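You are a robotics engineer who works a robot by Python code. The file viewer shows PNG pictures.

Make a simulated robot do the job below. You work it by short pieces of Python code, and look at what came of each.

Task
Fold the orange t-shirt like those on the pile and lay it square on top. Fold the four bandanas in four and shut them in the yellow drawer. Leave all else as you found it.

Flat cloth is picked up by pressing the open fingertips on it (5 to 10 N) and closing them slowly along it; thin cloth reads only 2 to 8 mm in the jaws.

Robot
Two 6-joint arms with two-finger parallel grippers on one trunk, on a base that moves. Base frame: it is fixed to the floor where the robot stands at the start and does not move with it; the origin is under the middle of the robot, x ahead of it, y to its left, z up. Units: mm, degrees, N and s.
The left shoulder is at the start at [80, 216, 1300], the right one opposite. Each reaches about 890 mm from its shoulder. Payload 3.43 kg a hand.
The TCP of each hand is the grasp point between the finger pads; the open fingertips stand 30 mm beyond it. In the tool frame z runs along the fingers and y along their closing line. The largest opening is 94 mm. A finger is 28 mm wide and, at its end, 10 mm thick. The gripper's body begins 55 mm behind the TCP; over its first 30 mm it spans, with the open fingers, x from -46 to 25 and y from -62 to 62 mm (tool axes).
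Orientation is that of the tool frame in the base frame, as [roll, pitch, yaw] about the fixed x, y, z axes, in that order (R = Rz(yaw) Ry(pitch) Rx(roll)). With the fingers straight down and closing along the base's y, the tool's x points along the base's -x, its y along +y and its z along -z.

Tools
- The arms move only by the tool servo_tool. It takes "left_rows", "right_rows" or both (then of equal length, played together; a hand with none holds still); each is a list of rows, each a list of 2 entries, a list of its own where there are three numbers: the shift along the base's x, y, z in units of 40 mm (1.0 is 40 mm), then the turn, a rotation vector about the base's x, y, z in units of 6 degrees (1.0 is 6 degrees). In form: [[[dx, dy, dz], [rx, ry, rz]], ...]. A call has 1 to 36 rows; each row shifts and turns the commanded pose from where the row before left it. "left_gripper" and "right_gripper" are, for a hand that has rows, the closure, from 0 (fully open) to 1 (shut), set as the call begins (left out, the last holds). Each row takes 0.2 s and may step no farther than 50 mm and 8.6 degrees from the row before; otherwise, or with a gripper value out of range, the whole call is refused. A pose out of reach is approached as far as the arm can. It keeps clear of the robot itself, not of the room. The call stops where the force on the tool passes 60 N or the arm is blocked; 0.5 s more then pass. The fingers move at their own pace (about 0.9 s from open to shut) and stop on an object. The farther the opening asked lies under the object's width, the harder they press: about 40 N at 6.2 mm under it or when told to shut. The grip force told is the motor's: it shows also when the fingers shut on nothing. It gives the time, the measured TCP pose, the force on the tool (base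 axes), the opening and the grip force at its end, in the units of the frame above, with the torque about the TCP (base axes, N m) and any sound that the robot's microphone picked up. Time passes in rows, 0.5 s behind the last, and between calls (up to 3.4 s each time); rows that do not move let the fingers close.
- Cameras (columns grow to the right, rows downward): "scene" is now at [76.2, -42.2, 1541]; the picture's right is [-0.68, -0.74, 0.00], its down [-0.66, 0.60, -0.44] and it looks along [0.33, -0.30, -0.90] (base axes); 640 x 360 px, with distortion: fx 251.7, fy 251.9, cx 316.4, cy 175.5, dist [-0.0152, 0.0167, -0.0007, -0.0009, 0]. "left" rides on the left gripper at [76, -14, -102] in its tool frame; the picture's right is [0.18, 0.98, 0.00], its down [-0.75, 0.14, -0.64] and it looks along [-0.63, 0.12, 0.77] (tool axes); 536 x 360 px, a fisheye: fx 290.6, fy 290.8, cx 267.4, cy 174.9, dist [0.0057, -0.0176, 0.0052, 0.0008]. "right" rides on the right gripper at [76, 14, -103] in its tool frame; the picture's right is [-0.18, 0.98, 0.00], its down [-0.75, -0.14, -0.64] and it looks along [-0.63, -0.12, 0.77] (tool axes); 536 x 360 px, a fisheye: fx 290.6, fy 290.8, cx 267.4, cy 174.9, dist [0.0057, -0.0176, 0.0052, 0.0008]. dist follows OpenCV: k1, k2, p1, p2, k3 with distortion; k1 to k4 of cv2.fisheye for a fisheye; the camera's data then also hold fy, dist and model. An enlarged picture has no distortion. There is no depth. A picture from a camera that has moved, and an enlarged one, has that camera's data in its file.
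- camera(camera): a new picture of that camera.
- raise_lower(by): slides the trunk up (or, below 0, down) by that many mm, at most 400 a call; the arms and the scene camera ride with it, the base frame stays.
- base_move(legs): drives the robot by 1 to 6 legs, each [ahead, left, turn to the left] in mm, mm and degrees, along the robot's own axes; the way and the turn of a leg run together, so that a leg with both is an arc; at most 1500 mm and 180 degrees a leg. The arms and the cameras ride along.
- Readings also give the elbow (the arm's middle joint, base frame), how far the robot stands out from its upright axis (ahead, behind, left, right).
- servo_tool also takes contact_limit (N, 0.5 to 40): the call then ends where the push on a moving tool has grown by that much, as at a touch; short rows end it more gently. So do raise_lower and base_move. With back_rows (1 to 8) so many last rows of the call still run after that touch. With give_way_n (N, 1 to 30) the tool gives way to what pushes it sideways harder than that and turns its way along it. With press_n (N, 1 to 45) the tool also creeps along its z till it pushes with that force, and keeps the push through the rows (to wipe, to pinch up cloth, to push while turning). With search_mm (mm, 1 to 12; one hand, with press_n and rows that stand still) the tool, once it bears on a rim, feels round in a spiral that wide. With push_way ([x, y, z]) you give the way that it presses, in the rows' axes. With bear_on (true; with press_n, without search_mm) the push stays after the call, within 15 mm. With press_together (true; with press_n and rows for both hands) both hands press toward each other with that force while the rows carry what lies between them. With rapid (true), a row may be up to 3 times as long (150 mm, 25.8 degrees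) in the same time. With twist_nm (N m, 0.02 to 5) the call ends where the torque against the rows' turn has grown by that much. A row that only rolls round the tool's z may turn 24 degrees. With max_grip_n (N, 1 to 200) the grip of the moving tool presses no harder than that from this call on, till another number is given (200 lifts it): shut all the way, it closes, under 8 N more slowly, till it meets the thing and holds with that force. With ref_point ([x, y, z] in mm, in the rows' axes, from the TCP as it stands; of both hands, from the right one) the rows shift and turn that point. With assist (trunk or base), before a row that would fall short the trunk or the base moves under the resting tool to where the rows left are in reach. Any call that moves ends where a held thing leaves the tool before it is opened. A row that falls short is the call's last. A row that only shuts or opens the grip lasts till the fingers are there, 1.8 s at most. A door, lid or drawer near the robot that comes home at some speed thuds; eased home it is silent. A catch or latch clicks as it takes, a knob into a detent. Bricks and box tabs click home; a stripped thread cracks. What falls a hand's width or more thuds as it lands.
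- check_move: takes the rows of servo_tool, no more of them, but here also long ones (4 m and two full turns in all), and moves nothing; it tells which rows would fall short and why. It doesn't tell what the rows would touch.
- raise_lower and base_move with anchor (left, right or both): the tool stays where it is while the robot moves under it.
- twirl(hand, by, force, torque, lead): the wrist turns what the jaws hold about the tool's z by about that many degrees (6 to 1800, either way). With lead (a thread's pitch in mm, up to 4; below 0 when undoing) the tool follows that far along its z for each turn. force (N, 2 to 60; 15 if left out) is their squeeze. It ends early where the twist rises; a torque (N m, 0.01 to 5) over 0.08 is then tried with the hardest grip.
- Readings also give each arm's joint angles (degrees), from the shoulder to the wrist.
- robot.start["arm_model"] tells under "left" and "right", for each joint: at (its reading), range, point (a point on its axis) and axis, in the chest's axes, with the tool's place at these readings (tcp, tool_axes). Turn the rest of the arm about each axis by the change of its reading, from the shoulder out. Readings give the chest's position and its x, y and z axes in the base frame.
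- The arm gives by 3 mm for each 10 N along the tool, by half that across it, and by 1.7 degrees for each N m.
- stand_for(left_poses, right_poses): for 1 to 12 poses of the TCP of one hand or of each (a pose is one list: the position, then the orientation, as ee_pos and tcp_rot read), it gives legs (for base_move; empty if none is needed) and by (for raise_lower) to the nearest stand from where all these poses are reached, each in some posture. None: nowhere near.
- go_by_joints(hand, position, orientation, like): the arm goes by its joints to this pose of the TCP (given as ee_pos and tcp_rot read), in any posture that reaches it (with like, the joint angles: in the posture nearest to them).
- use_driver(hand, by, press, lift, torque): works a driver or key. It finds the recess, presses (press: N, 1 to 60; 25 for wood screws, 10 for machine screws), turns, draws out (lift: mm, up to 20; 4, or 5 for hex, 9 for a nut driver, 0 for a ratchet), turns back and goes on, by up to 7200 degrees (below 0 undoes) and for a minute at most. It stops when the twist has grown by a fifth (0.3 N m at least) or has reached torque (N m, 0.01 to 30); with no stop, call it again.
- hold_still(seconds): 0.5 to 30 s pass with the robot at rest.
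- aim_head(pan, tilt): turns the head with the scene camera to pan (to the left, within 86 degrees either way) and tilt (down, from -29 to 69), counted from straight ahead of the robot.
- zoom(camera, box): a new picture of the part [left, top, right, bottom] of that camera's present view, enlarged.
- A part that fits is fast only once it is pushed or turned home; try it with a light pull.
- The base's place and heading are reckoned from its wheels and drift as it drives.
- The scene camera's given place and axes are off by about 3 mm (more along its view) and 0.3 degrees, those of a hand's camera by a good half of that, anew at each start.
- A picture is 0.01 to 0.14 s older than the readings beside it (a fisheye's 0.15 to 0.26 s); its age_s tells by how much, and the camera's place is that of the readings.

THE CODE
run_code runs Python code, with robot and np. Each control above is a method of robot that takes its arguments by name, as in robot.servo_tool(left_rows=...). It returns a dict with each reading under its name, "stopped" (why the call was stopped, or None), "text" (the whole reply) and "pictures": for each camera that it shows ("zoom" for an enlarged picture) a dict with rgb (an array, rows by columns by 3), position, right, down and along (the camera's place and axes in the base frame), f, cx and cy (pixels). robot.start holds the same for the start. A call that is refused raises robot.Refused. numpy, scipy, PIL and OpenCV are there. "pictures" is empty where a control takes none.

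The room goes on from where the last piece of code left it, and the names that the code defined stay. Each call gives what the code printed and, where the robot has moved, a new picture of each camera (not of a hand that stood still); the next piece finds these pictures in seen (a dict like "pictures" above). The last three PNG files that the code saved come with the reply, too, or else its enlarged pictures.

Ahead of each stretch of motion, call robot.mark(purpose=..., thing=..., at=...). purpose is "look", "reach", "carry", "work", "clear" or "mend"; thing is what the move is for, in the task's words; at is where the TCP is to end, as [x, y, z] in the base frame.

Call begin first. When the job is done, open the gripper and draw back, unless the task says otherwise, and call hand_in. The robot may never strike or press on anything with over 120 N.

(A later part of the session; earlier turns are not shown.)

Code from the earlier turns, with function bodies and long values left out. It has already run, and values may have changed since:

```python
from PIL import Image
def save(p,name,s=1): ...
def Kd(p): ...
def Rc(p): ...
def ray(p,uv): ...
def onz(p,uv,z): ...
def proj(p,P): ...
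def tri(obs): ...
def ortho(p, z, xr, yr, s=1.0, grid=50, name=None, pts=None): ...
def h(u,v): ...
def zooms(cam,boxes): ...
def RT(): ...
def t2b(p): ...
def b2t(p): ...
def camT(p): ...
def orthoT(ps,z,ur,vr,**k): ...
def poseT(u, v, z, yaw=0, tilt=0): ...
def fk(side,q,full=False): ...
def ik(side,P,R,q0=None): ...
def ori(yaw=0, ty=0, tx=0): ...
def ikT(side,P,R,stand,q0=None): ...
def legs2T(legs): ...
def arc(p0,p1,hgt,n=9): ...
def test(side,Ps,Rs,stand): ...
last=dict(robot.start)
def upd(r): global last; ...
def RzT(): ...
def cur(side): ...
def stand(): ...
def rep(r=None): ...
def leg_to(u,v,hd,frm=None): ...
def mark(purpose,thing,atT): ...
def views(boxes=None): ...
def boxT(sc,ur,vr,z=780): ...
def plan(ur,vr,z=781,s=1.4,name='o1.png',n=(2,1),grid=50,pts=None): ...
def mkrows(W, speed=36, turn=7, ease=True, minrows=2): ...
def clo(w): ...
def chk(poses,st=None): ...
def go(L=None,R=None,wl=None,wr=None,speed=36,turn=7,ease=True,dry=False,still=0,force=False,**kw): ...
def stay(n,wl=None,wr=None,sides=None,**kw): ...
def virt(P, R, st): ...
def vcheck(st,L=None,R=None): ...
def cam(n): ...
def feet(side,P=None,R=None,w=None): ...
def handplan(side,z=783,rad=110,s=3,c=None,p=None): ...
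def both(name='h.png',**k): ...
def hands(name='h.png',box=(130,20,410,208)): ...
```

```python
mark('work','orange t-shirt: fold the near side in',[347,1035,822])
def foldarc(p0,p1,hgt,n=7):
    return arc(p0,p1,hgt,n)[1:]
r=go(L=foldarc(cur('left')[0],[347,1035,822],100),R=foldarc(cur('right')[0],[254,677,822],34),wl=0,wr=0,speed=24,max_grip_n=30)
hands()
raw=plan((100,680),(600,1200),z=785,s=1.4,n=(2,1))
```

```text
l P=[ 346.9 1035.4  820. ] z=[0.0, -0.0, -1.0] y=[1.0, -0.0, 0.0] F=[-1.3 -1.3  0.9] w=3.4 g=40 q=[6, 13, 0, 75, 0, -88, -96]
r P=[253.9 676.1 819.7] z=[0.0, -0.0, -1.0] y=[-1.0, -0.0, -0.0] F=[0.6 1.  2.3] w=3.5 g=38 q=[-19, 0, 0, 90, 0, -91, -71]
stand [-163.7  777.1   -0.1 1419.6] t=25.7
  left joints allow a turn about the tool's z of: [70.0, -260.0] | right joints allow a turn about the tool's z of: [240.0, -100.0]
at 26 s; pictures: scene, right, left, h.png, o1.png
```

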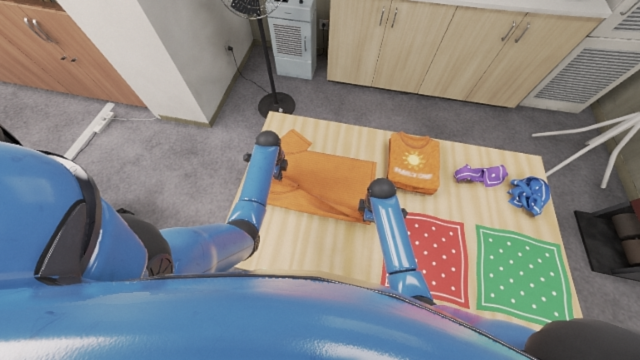

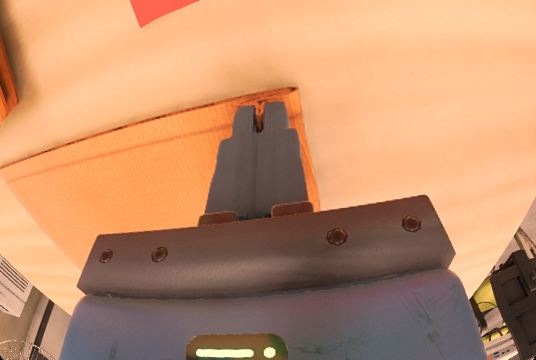

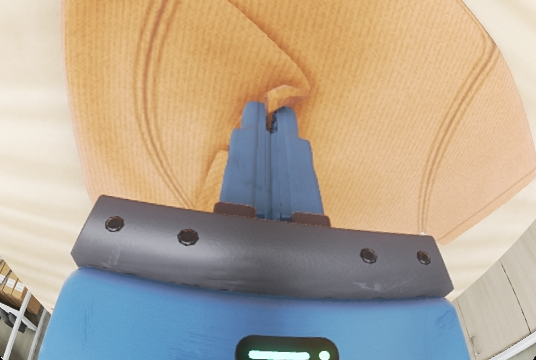

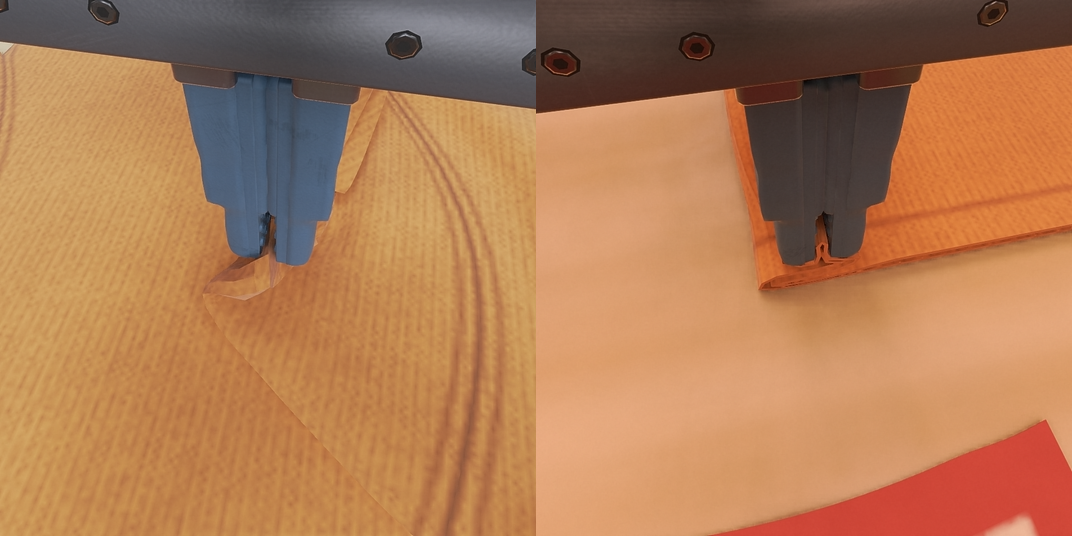

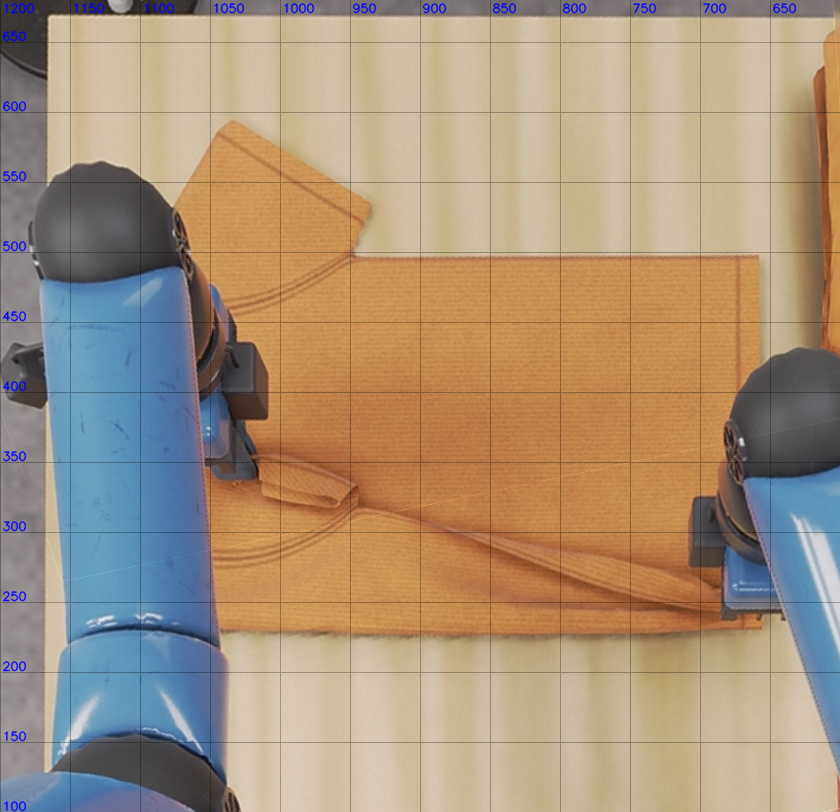

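```python
mark('clear','orange t-shirt: let the near flap go',[362,1035,820])
r=go(L=[[362,1035,820]],R=[[269,677,820]],wl=32,wr=32,speed=8,ease=False,still=1)
hands()
```

```text
l P=[ 361.  1034.5  819.6] z=[0.01, 0.0, -1.0] y=[1.0, -0.0, 0.01] F=[ 0.5 -0.5 -1.6] w=32.3 g=0 q=[6, 15, 0, 72, 0, -86, -95]
r P=[268.6 676.9 819.9] z=[-0.01, -0.01, -1.0] y=[-1.0, 0.0, 0.01] F=[-0.1  0.9  0.3] w=31.4 g=0 q=[-18, 3, 0, 88, 0, -91, -72]
stand [-164.2  777.1   -0.2 1419.5] t=27.0
  left joints allow a turn about the tool's z of: [70.0, -260.0] | right joints allow a turn about the tool's z of: [240.0, -100.0]
at 27 s; pictures: scene, right, left, h.png
```

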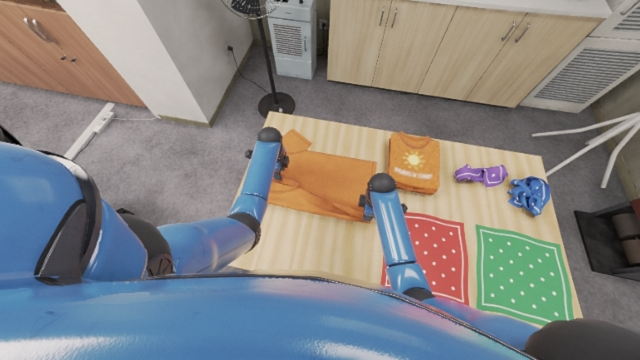

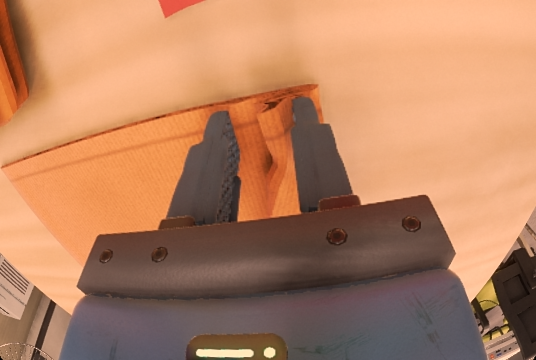

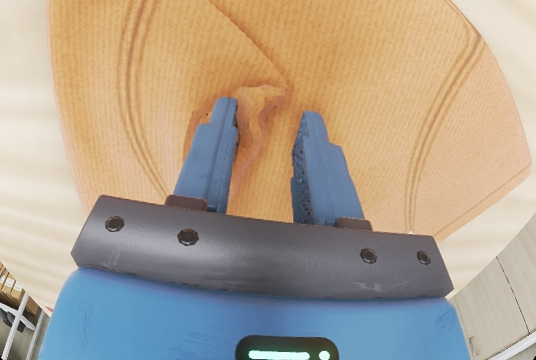

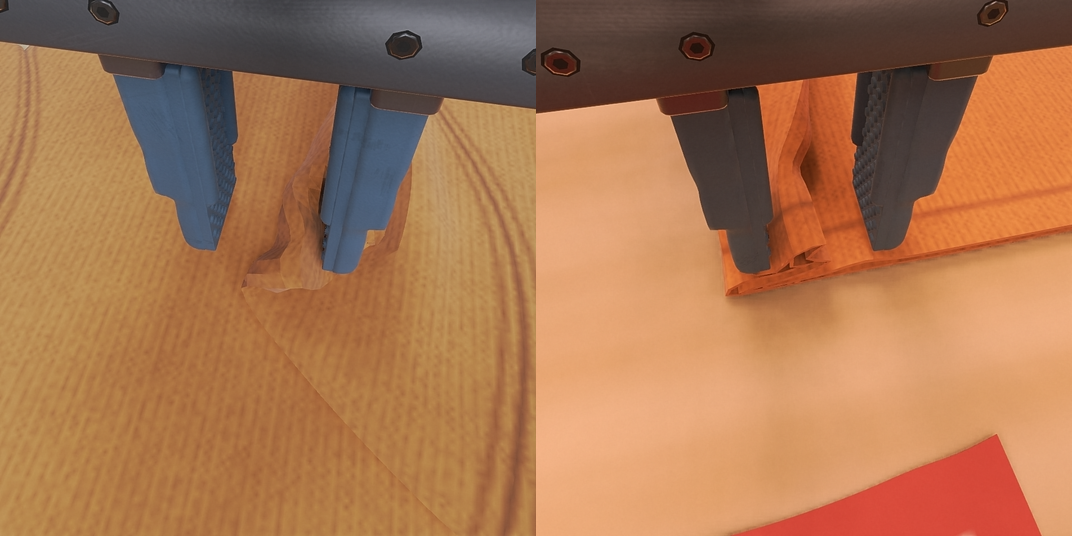

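```python
mark('work','orange t-shirt: comb the flap edge flat',[410,1035,819])
r=go(L=[[380,1035,818],[412,1035,818]],R=[[288,677,818],[318,677,818]],speed=12)
hands()
```

```text
l P=[ 412.2 1035.3  817.7] z=[-0.0, 0.0, -1.0] y=[1.0, -0.0, -0.0] F=[-0.  -0.7  0.3] w=29.6 g=0 q=[5, 26, 0, 56, 0, -81, -95]
r P=[318.  676.7 818.5] z=[-0.0, -0.0, -1.0] y=[-1.0, 0.0, 0.0] F=[-0.4  1.5  1. ] w=31.5 g=1 q=[-16, 10, 0, 78, 0, -88, -74]
stand [-163.9  777.1   -0.2 1419.5] t=28.9
  left joints allow a turn about the tool's z of: [70.0, -260.0] | right joints allow a turn about the tool's z of: [240.0, -90.0]
at 29 s; pictures: scene, right, left, h.png
```

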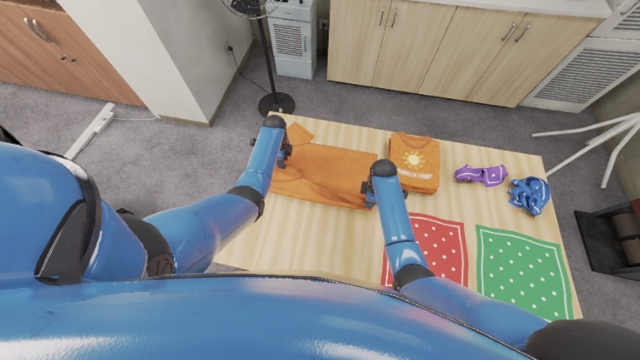

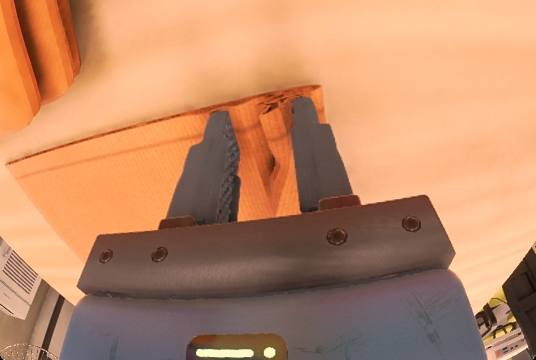

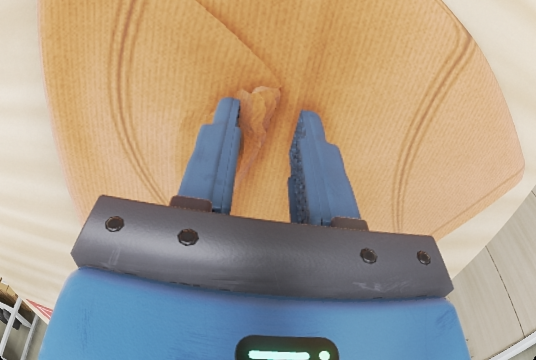

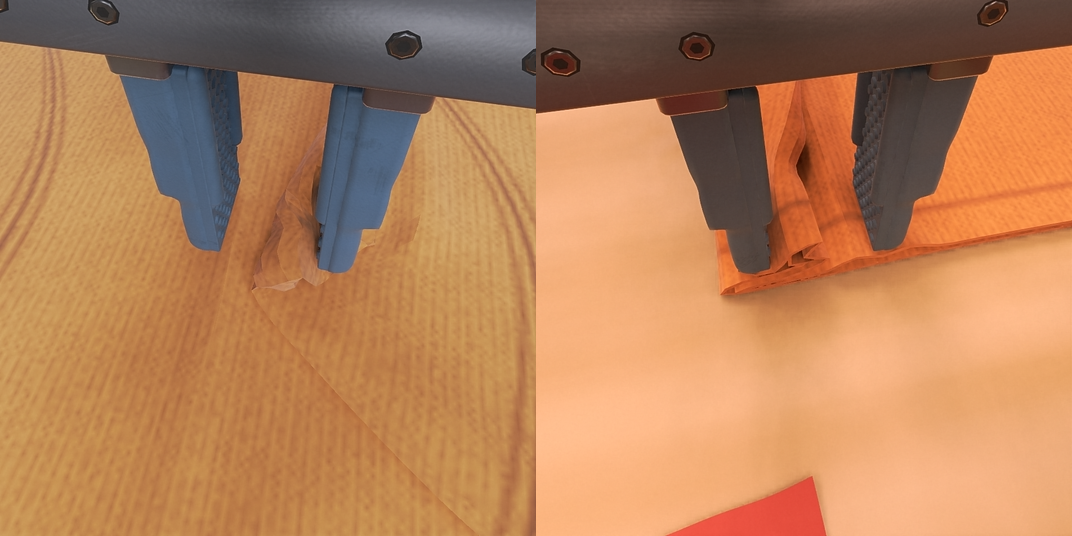

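```python
raw=plan((100,700),(600,1200),z=785,s=1.4,n=(2,1))
```

```text
at 29 s; pictures: o1.png
```

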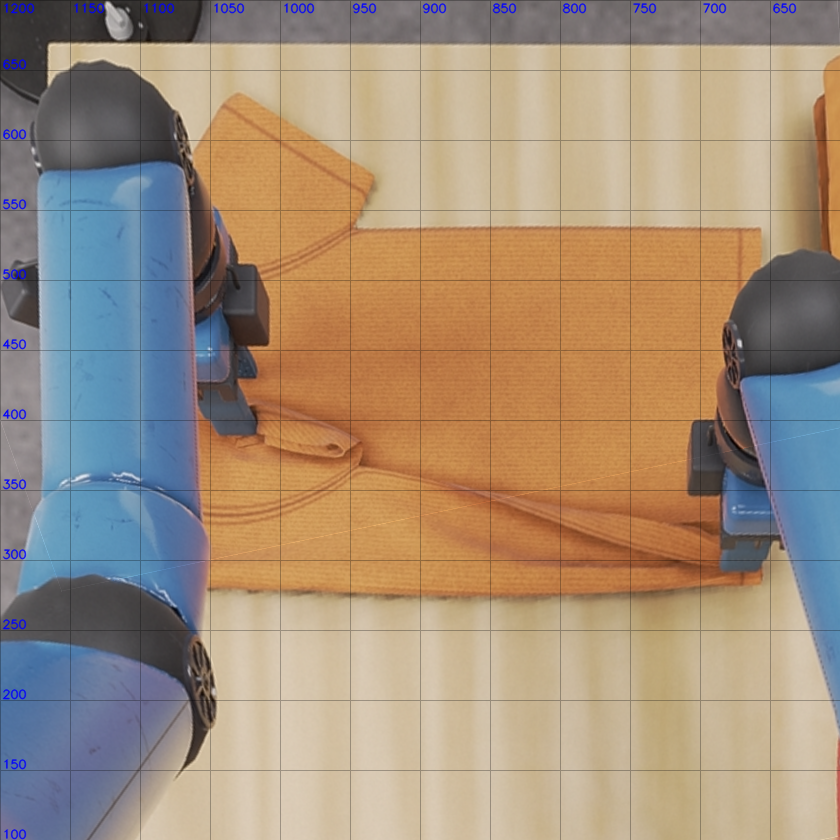

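```python
mark('mend','orange t-shirt: draw it back into reach',[322,1035,870])
r=go(L=[[322,1035,817.5]],R=[[228,677,818]],speed=20)
r=go(L=[[324,1035,840],[335,1035,880]],R=[[230,677,840],[245,677,880]],speed=20)
hands()
raw=plan((100,700),(600,1200),z=785,s=1.4,n=(2,1))
```

```text
l P=[ 322.4 1034.9  817.2] z=[0.01, 0.0, -1.0] y=[1.0, -0.0, 0.01] F=[ 0.2 -0.8  0. ] w=31.5 g=0 q=[6, 8, 0, 80, 0, -88, -96]
r P=[228.2 677.5 817.5] z=[-0.0, -0.0, -1.0] y=[-1.0, 0.0, 0.0] F=[1.  1.4 1. ] w=31.4 g=0 q=[-21, -3, 0, 94, 0, -91, -70]
stand [-163.3  777.1   -0.2 1419.6] t=31.1
  left joints allow a turn about the tool's z of: [70.0, -260.0] | right joints allow a turn about the tool's z of: [240.0, -100.0]
l P=[ 334.5 1034.6  879.7] z=[0.01, 0.0, -1.0] y=[1.0, -0.0, 0.01] F=[ 0.4  0.2 -1. ] w=31.5 g=0 q=[6, 10, 0, 90, 0, -99, -96]
r P=[244.5 676.5 879. ] z=[-0.0, -0.0, -1.0] y=[-1.0, 0.0, 0.0] F=[-0.4  1.4  0. ] w=31.5 g=0 q=[-20, -1, 0, 103, 0, -102, -71]
stand [-163.6  777.1   -0.2 1419.5] t=32.6
  left joints allow a turn about the tool's z of: [70.0, -260.0] | right joints allow a turn about the tool's z of: [240.0, -100.0]
at 33 s; pictures: scene, right, left, h.png, o1.png
```

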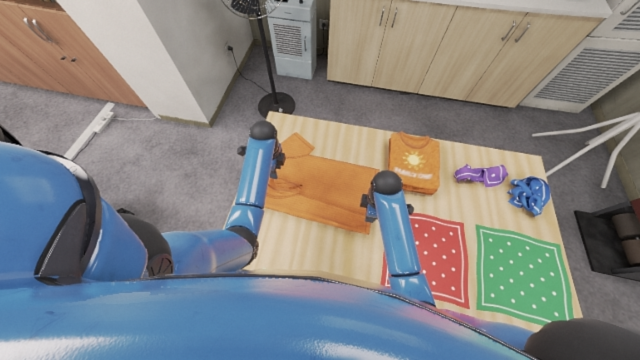

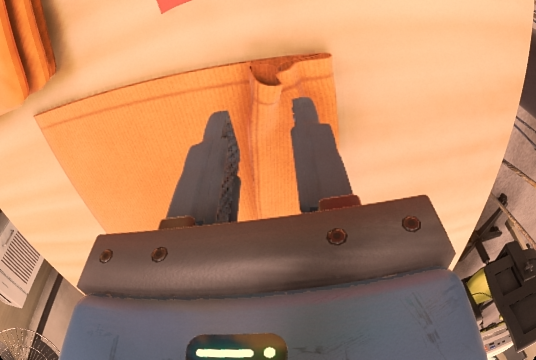

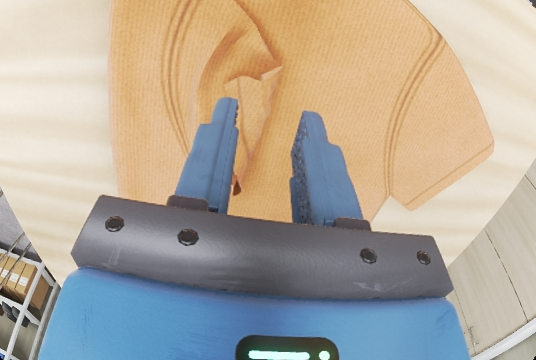

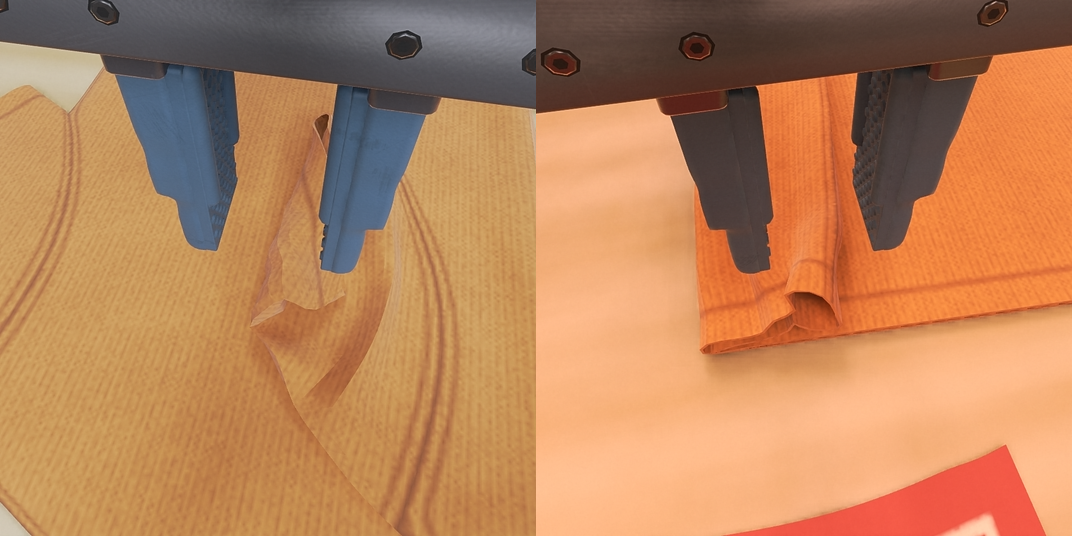

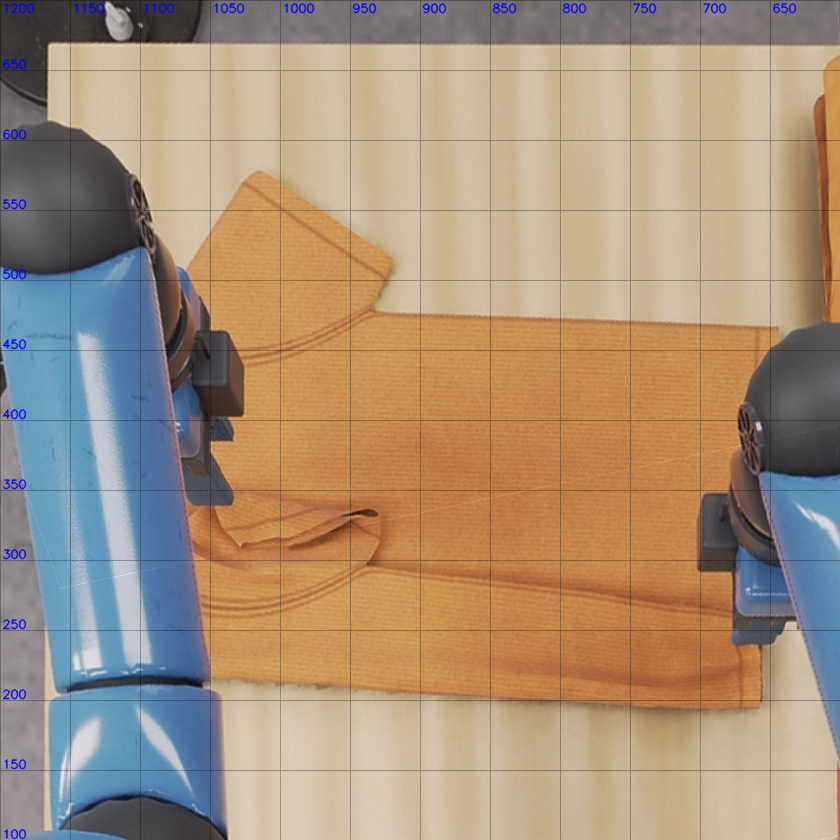

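```python
sc=cam('scene')
z=zooms('scene',[boxT(sc,(220,400),(900,1150))])[0]; save(z,'z1.png',1.6); zsl=z
zl=zooms('left',[[170,0,340,220]])[0]; Image.fromarray(zl['rgb'][::-1,::-1]).resize((1072,720)).save('z2.png')
im=np.hstack([handplan('left',z=790,c=[320,1030],rad=130,s=2.5),handplan('right',z=790,c=[260,720],rad=130,s=2.5)]); save(im,'h.png')
```

```text
at 33 s; pictures: z2.png, _t.png, h.png
```

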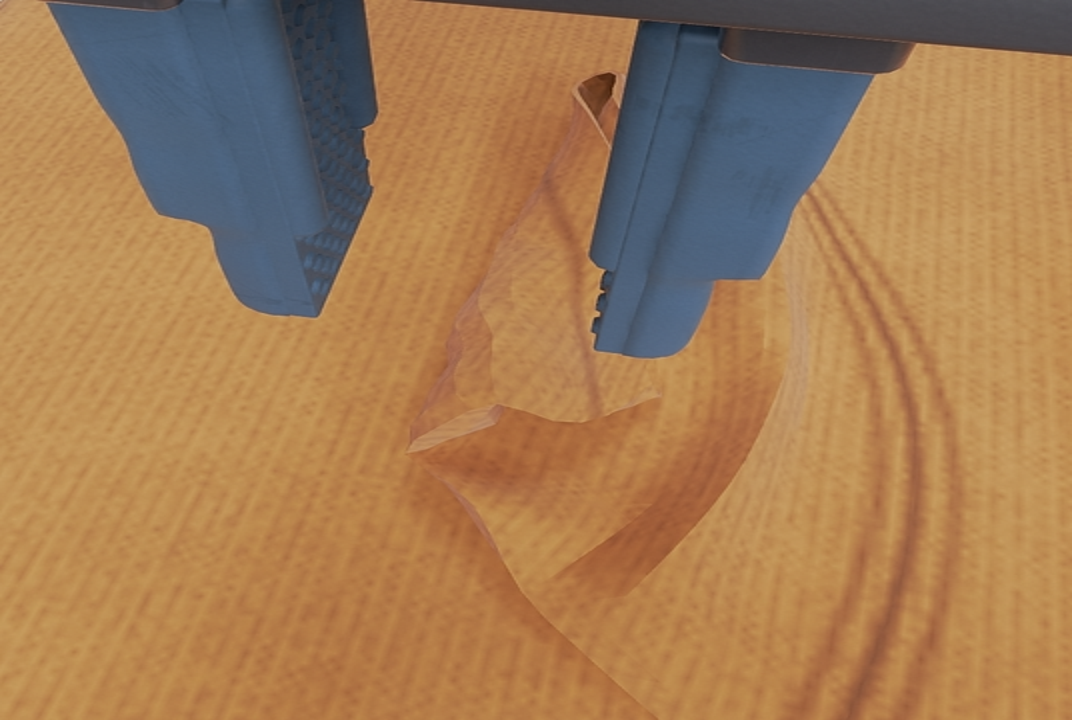

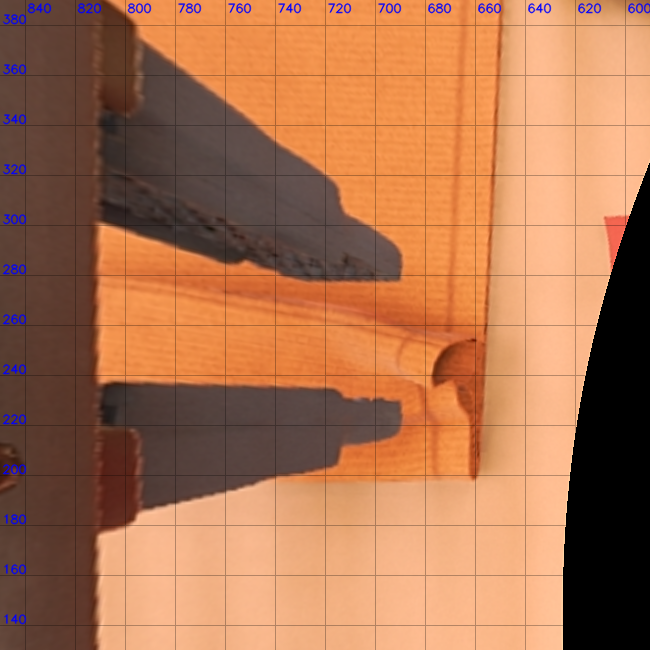

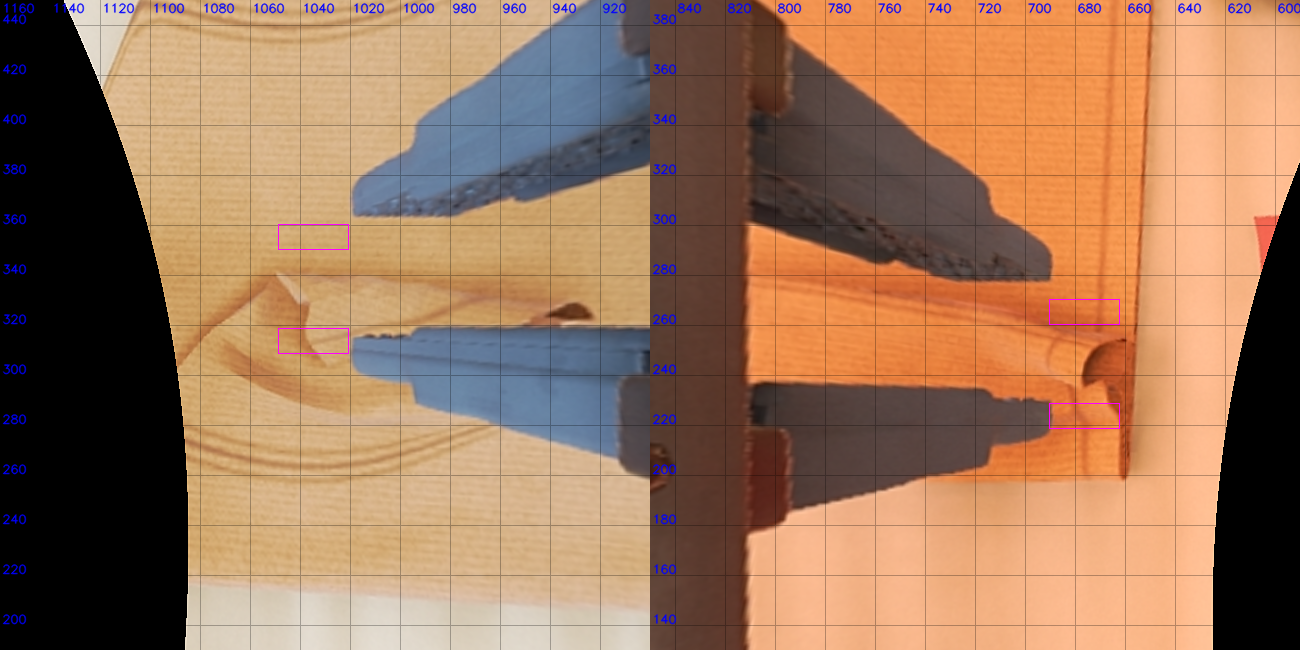

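View /workdir/runs/start0/z1.png

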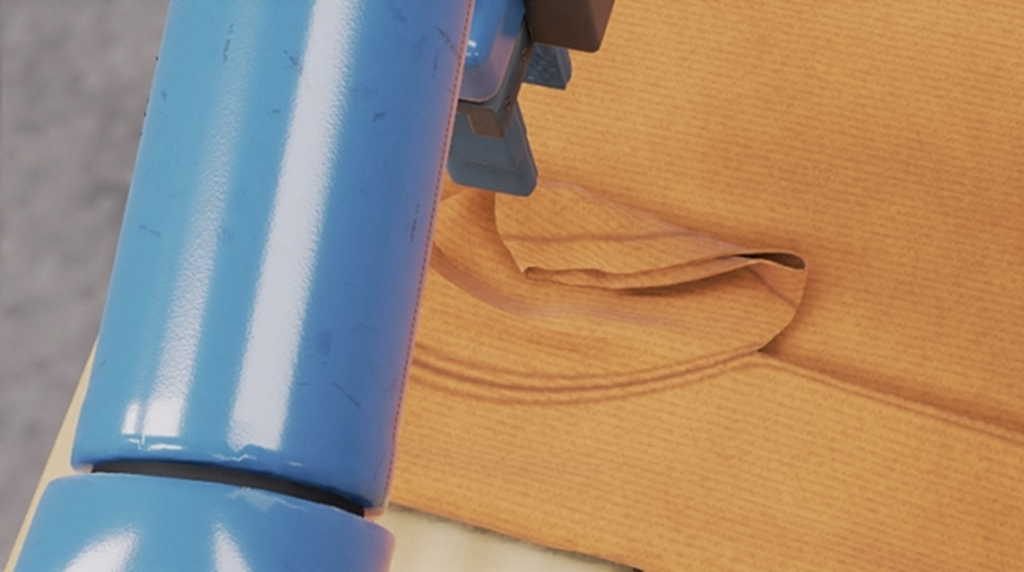

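```python
print(zl['rgb'].shape)
def fl(u,v,p,s=2): 
    H,W=p['rgb'].shape[:2]; return (W-1-(u/s-.25),H-1-(v/s-.25))
for a,b in(((525,270),(660,397)),((803,267),(612,73)),((506,238),(597,417))):
    X,e=tri([(zsl,(a[0]/1.6,a[1]/1.6)),(zl,fl(*b,zl))]); print(b2t(X),e)
print(b2t(onz(zl,fl(408,452,zl),789)))
```

```text
(536, 536, 3)
[ 302.7 1015.   818.6] [7.2, 7.2]
[323.6 926.8 804.7] [0.6, 0.6]
[ 311.3 1023.4  823.9] [7.6, 7.6]
[ 349.5 1011.6  789. ]
at 33 s; pictures: none, as the robot has not moved
```

```python
def fl(u,v): return (535-u/2,535-v/720*536)
for a,b in(((525,270),(660,397)),((803,267),(612,73)),((506,238),(597,417))):
    X,e=tri([(zsl,(a[0]/1.6,a[1]/1.6)),(zl,fl(*b))]); print(b2t(X),e)
print(b2t(onz(zl,fl(408,452),789)))
```

```text
[ 305.8 1027.2  789.9] [2.8, 2.8]
[324.5 928.5 797.5] [1.7, 1.7]
[ 315.1 1035.9  794.1] [2.4, 2.4]
[ 341.2 1049.1  789. ]
at 33 s; pictures: none, as the robot has not moved
```

```python
mark('mend','orange t-shirt: flip the sleeve tip flat',[440,1012,860])
r=go(L=[[322,1012,850],[322,1012,820],[345,1012,820],[375,1012,826],[410,1012,832],[450,1012,862]],
     R=[[270,675,878],[300,672,875],[330,670,870],[360,667,865],[390,665,858],[420,663,850]],wl=64,wr=28,speed=18)
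raw=plan((100,700),(600,1200),z=785,s=1.4,n=(2,1))
```

```text
l P=[ 450.3 1012.3  862.2] z=[0.0, -0.0, -1.0] y=[1.0, -0.0, 0.0] F=[-0.2  0.1 -0.5] w=63.5 g=0 q=[2, 31, 0, 54, 0, -85, -92]
r P=[420.5 663.2 850.2] z=[-0.0, -0.0, -1.0] y=[-1.0, 0.0, 0.0] F=[ 0.2  0.1 -0.8] w=28.5 g=0 q=[-12, 28, 0, 58, 0, -86, -78]
stand [-163.4  777.1   -0.2 1419.5] t=35.9
  left joints allow a turn about the tool's z of: [80.0, -260.0] | right joints allow a turn about the tool's z of: [250.0, -90.0]
at 36 s; pictures: scene, right, left, o1.png
```

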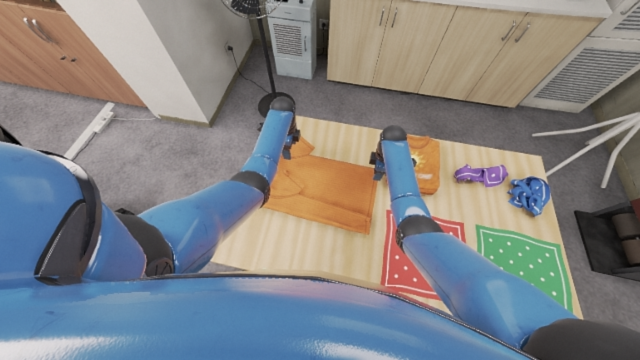

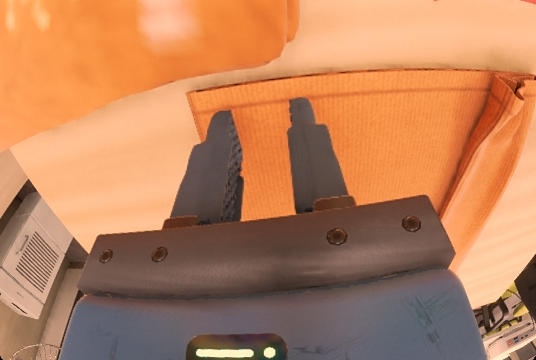

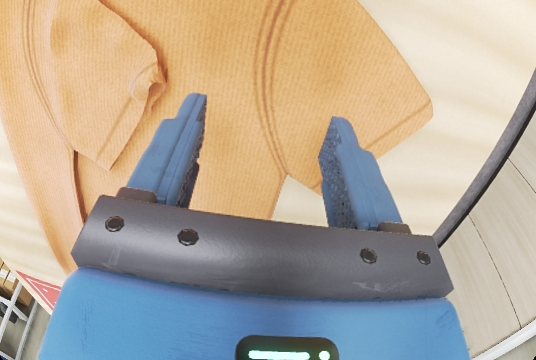

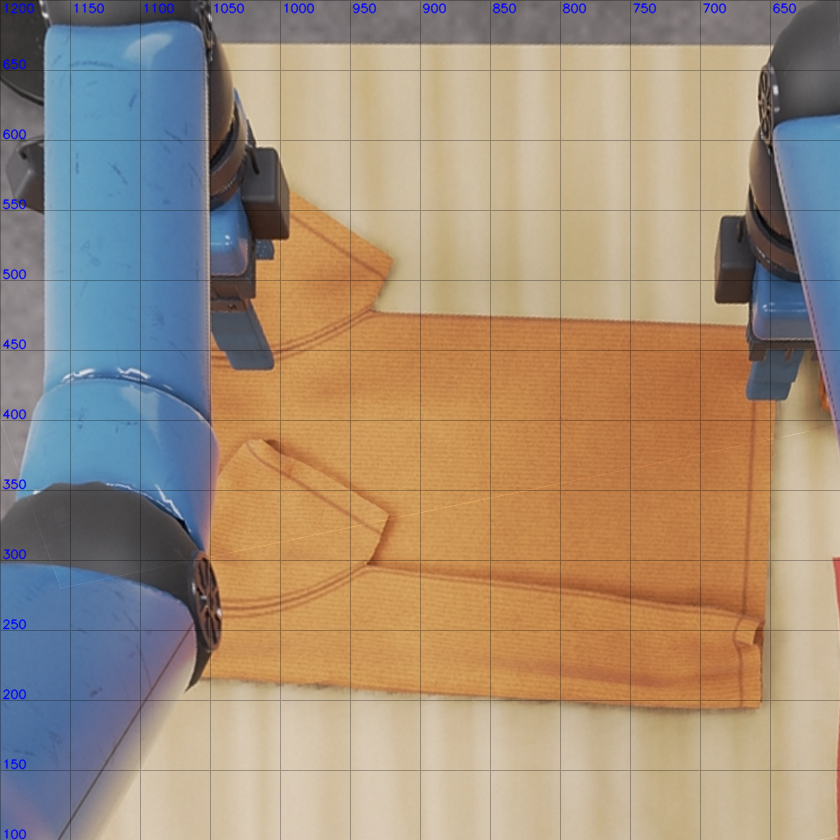

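```python
def tcp(tip,R): return np.array(tip,float)-R.apply([0,0,30])
def fold_wps(tip0,tip1,hgt,Rf,n=7):
    ps=arc(tip0,tip1,hgt,n); return [(tcp(p,Rf(i/(n-1))),Rf(i/(n-1))) for i,p in enumerate(ps)]
Lw=fold_wps([556,1015,782],[279,1027,800],105,lambda s:ori(-90,45*s))
Rw=fold_wps([448,663,782],[357,667,798],42,lambda s:ori(90,45*s))
for st in [(-140,777,0,1290),(-140,777,-3,1300),(-164,777,-3,1260)]:
    print(st,vcheck(st,L=Lw,R=Rw)[:400])
    for sd,w in(('left',Lw),('right',Rw)):
        q=np.array(last[sd+'_joint angles']);o=[]
        for P,R in w:
            q,e=ikT(sd,P,R,st,q); o.append((q[[0,1,3,4,5,6]].round().astype(int).tolist(),round(fk(sd,q,True)[2][3][2]+st[3])))
        print(sd,o[0],o[3],o[-1])
```

```text
(-140, 777, 0, 1290) every row is in reach
left ([2, 51, 32, 0, -83, -92], 1092) ([4, 13, 115, 2, -106, -93], 945) ([11, -29, 128, 10, -55, -104], 955)
right ([-11, 27, 75, 0, -102, -79], 986) ([-16, 8, 109, -6, -95, -76], 937) ([-23, -13, 116, -18, -62, -65], 929)
(-140, 777, -3, 1300) every row is in reach
left ([6, 48, 37, 0, -85, -93], 1084) ([8, 11, 117, 2, -105, -94], 951) ([16, -31, 127, 12, -52, -107], 970)
right ([-14, 30, 70, 0, -99, -79], 1003) ([-19, 9, 106, -6, -93, -76], 949) ([-26, -11, 113, -18, -60, -64], 938)
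(-164, 777, -3, 1260) every row is in reach
left ([5, 54, 31, 0, -86, -92], 1079) ([8, 17, 115, 2, -110, -94], 925) ([15, -26, 131, 9, -61, -103], 918)
right ([-14, 35, 68, 0, -103, -79], 983) ([-18, 15, 105, -6, -99, -77], 920) ([-24, -7, 116, -16, -67, -68], 896)
at 36 s; pictures: scene
```

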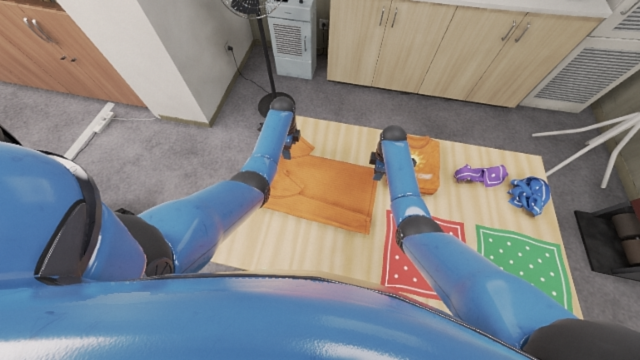

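```python
mark('reach','orange t-shirt: far sleeve and far hem corner',[556,1015,826])
r=upd(robot.base_move(legs=[leg_to(-141,777,-2)])); rep(r)
r=upd(robot.raise_lower(by=-125,anchor='both')); rep(r)
r=go(L=[([556,1015,826],ori(-90))],R=[([448,663,826],ori(90))],wl=28,wr=28,speed=25)
both()
```

```text
l P=[481.4 992.9 861.1] z=[0.0, 0.0, -1.0] y=[1.0, -0.03, 0.0] F=[ 0.5 -0.1 -1.3] w=63.5 g=0 q=[2, 31, 0, 54, 0, -85, -92]
r P=[440.6 645.  849.1] z=[-0.0, -0.0, -1.0] y=[-1.0, 0.03, 0.0] F=[-0.2  0.5  0.1] w=28.5 g=0 q=[-12, 28, 0, 58, 0, -86, -78]
stand [-138.3  776.5   -1.9 1419.5] t=37.4
l P=[480.1 993.1 863.1] z=[0.0, -0.0, -1.0] y=[1.0, -0.03, 0.0] F=[ 0.9 -0.7 -1.3] w=63.5 g=0 q=[2, 31, 0, 77, 0, -108, -92]
r P=[439.3 645.2 850.9] z=[-0.0, -0.0, -1.0] y=[-1.0, 0.03, -0.0] F=[-1.   1.5 -1.2] w=28.5 g=0 q=[-12, 28, 0, 80, 0, -108, -79]
stand [-141.1  777.1   -1.9 1294.6] t=39.9
l P=[ 556.1 1015.   825. ] z=[-0.0, 0.0, -1.0] y=[1.0, -0.0, -0.0] F=[ 1.7 -1.2 -0.8] w=28.5 g=0 q=[4, 48, 0, 39, 0, -88, -92]
r P=[447.6 663.2 825.6] z=[-0.0, -0.01, -1.0] y=[-1.0, 0.0, 0.0] F=[-0.  -0.3 -0.5] w=28.5 g=0 q=[-13, 29, 0, 74, 0, -103, -78]
stand [-141.1  776.9   -1.9 1294.6] t=41.4
  left joints allow a turn about the tool's z of: [80.0, -260.0] | right joints allow a turn about the tool's z of: [250.0, -90.0]
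at 41 s; pictures: scene, right, left, _t.png, h.png
```

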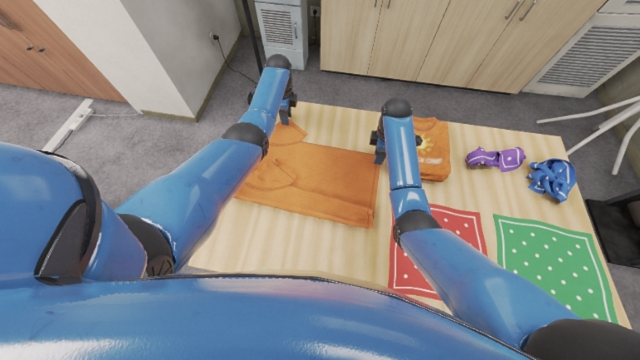

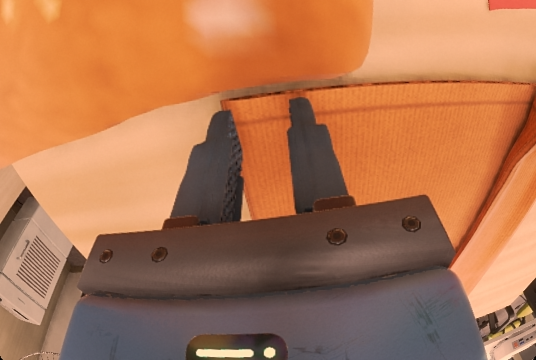

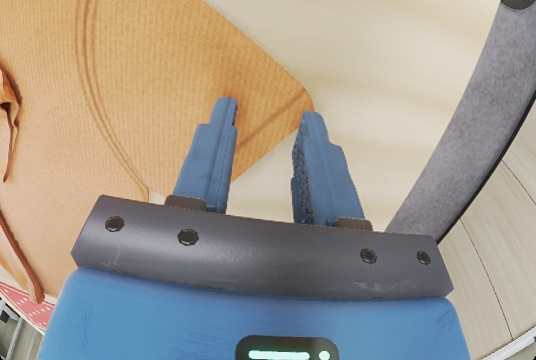

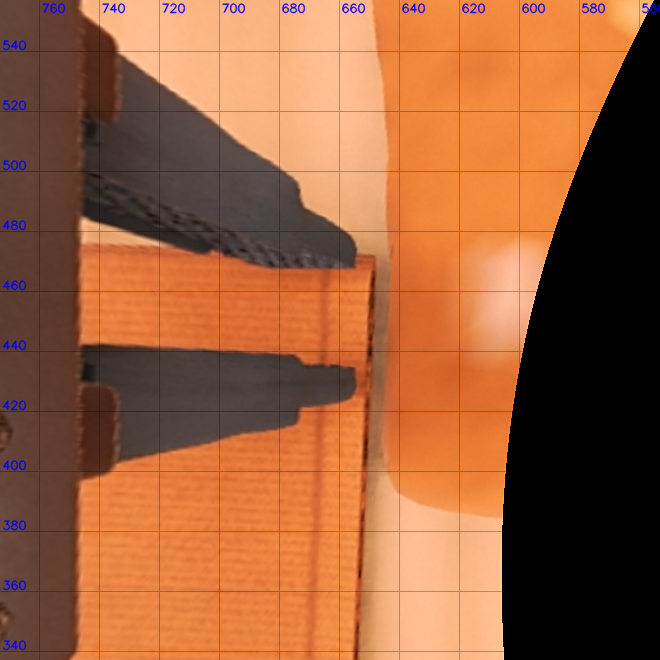

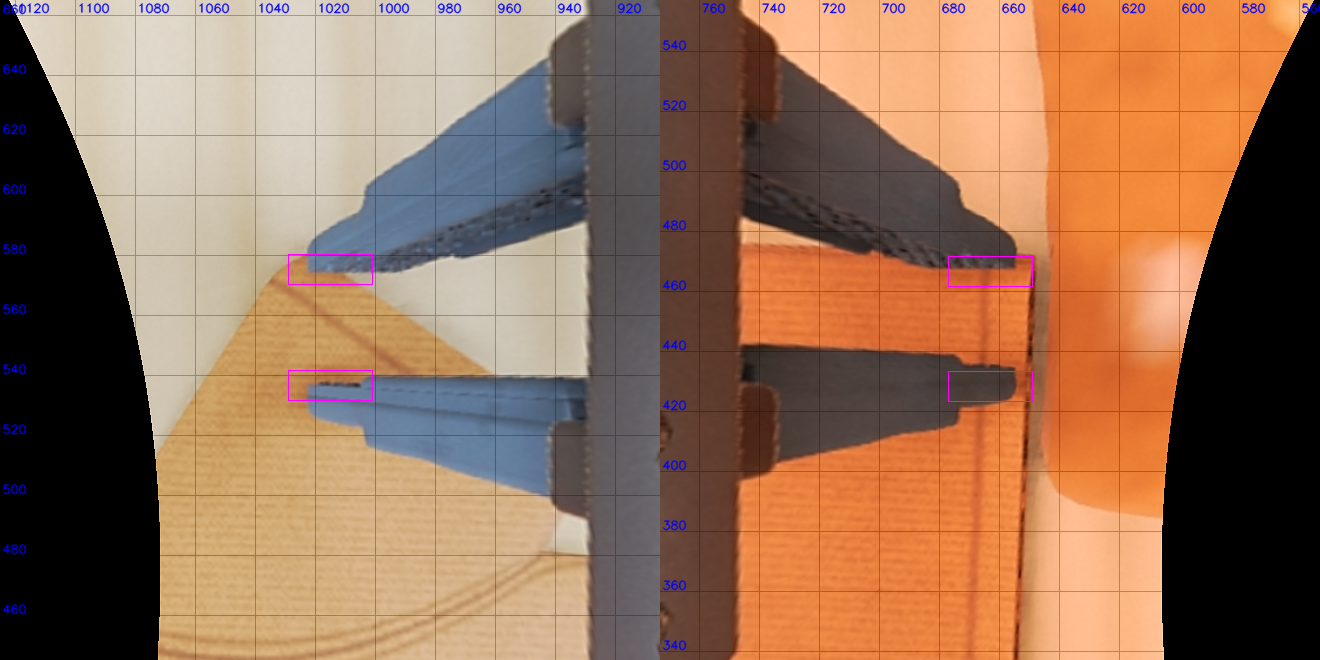

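```python
def pinch(sides='lr',n=3,f=7):
    stay(n,sides=sides,press_n=f)
    return stay(4,wl=0 if 'l' in sides else None,wr=0 if 'r' in sides else None,press_n=f,max_grip_n=7)
mark('work','orange t-shirt: pinch the far side',[558,1022,812])
r=go(L=[([558,1022,815],ori(-90))],R=[([453,665,815],ori(90))],speed=10)
r=pinch()
hands()
raw=plan((100,700),(600,1200),z=785,s=1.4,n=(2,1))
```

```text
l P=[ 557.5 1021.5  815.3] z=[0.0, 0.0, -1.0] y=[1.0, -0.0, 0.0] F=[-0.2 -0.1 -0.8] w=28.5 g=0 q=[5, 49, 0, 36, 0, -85, -93]
r P=[453.1 664.9 814.6] z=[0.0, 0.01, -1.0] y=[-1.0, 0.0, -0.0] F=[-1.2  0.6 -0.1] w=28.5 g=0 q=[-13, 30, 0, 71, 0, -100, -78]
stand [-141.   777.1   -1.9 1294.6] t=42.4
  left joints allow a turn about the tool's z of: [80.0, -260.0] | right joints allow a turn about the tool's z of: [250.0, -90.0]
l P=[ 558.3 1022.1  811.5] z=[0.01, -0.0, -1.0] y=[1.0, -0.0, 0.01] F=[-0.3  0.1  7.8] w=18.9 g=2 q=[5, 50, 0, 32, 0, -82, -93]
r P=[452.5 664.9 812.7] z=[0.0, 0.0, -1.0] y=[-1.0, 0.0, -0.0] F=[-1.4  1.   5.1] w=27.8 g=0 q=[-13, 30, 0, 70, 0, -100, -78]
stand [-143.1  776.8   -1.9 1294.6] t=44.1
  left joints allow a turn about the tool's z of: [80.0, -260.0] | right joints allow a turn about the tool's z of: [250.0, -90.0]
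l P=[ 557.5 1021.8  811.6] z=[0.01, -0.0, -1.0] y=[1.0, 0.0, 0.01] F=[-0.3 -0.5  7.2] w=2.6 g=7 q=[5, 50, 0, 34, 0, -83, -93]
r P=[452.7 665.3 812.6] z=[0.0, 0.0, -1.0] y=[-1.0, 0.0, -0.0] F=[-1.4  0.9  7.2] w=4.8 g=10 q=[-13, 30, 0, 70, 0, -100, -78]
stand [-143.   777.    -1.9 1294.6] t=46.9
  left joints allow a turn about the tool's z of: [80.0, -260.0] | right joints allow a turn about the tool's z of: [250.0, -90.0]
at 47 s; pictures: scene, right, left, h.png, o1.png
```

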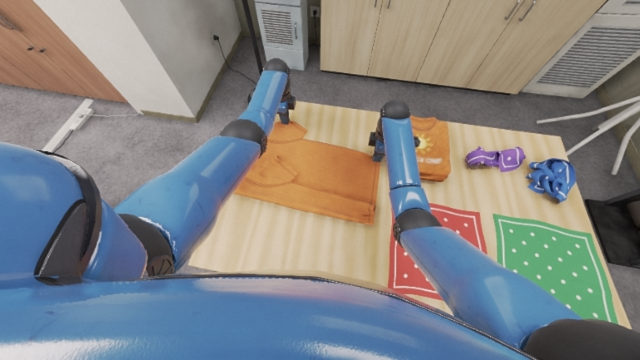

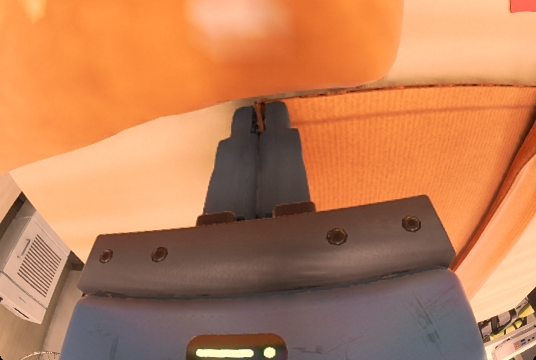

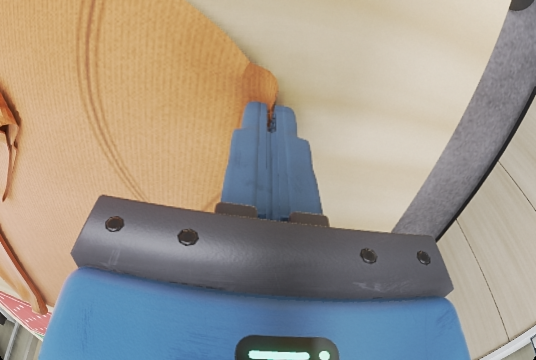

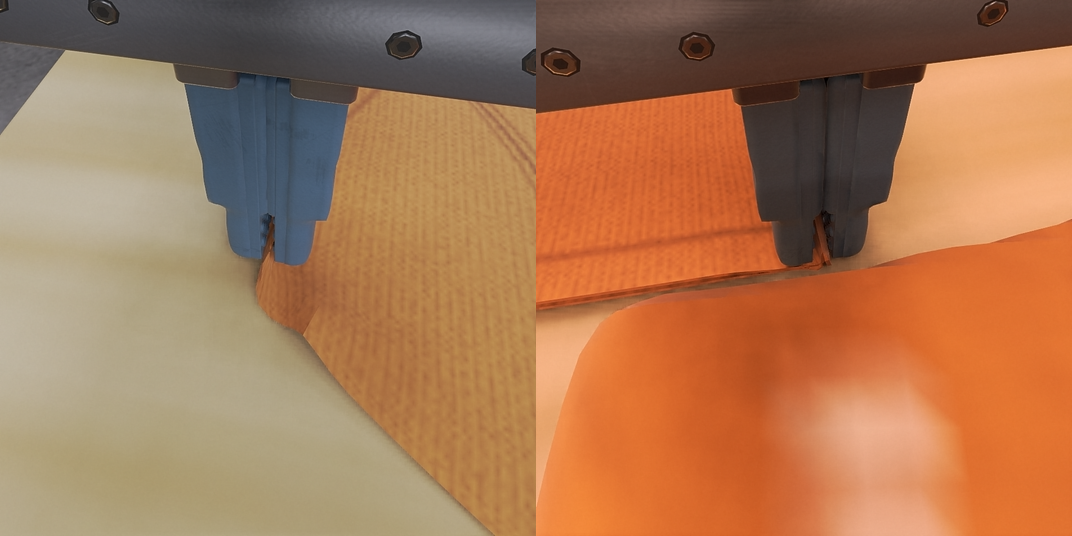

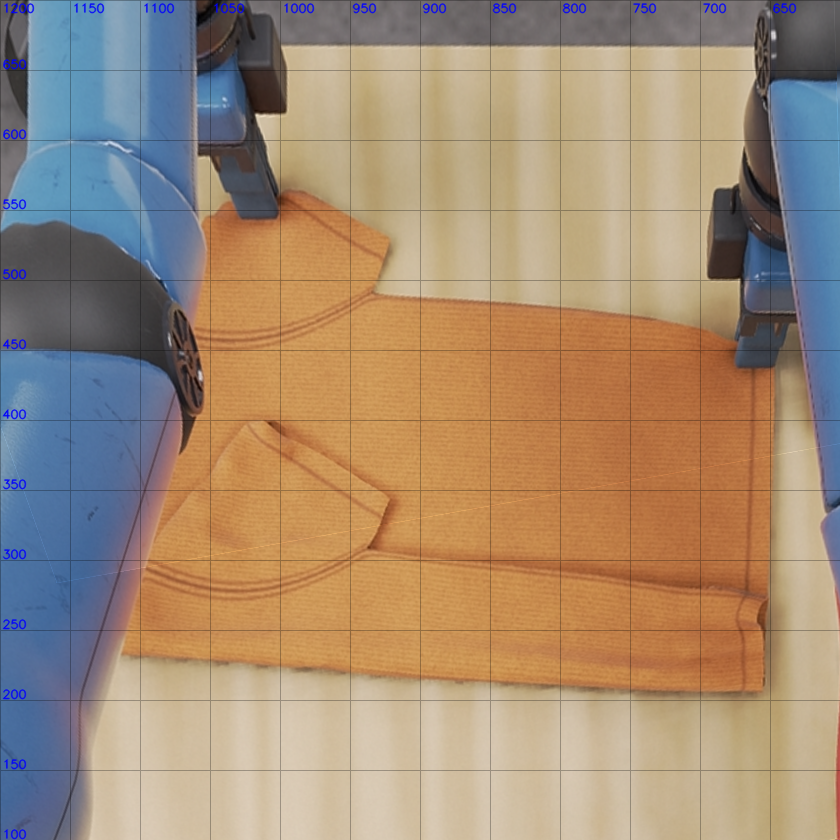

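```python
def tip(side):
    P,R=cur(side); return P+R.apply([0,0,30])
Lw=fold_wps(tip('left'),[288,1035,800],100,lambda s:ori(-90,45*s))[1:]
Rw=fold_wps(tip('right'),[353,670,797],38,lambda s:ori(90,45*s))[1:]
mark('work','orange t-shirt: fold the far side in',Lw[-1][0])
r=go(L=Lw,R=Rw,wl=0,wr=0,speed=24,max_grip_n=30)
hands()
raw=plan((100,600),(600,1200),z=785,s=1.6,n=(2,1))
```

```text
l P=[ 267.4 1034.6  816.8] z=[0.7, 0.0, -0.71] y=[0.71, -0.0, 0.7] F=[2.2 0.3 1.2] w=1.9 g=40 q=[16, -28, 0, 126, 12, -55, -107]
r P=[331.6 669.9 814. ] z=[0.71, 0.0, -0.71] y=[-0.71, -0.0, -0.71] F=[-1.3  1.5  0.1] w=3.2 g=40 q=[-25, -12, 0, 114, -19, -60, -63]
stand [-141.4  777.1   -1.9 1294.6] t=51.6
  left joints allow a turn about the tool's z of: [60.0, -280.0] | right joints allow a turn about the tool's z of: [230.0, -100.0]
at 52 s; pictures: scene, right, left, h.png, o1.png
```

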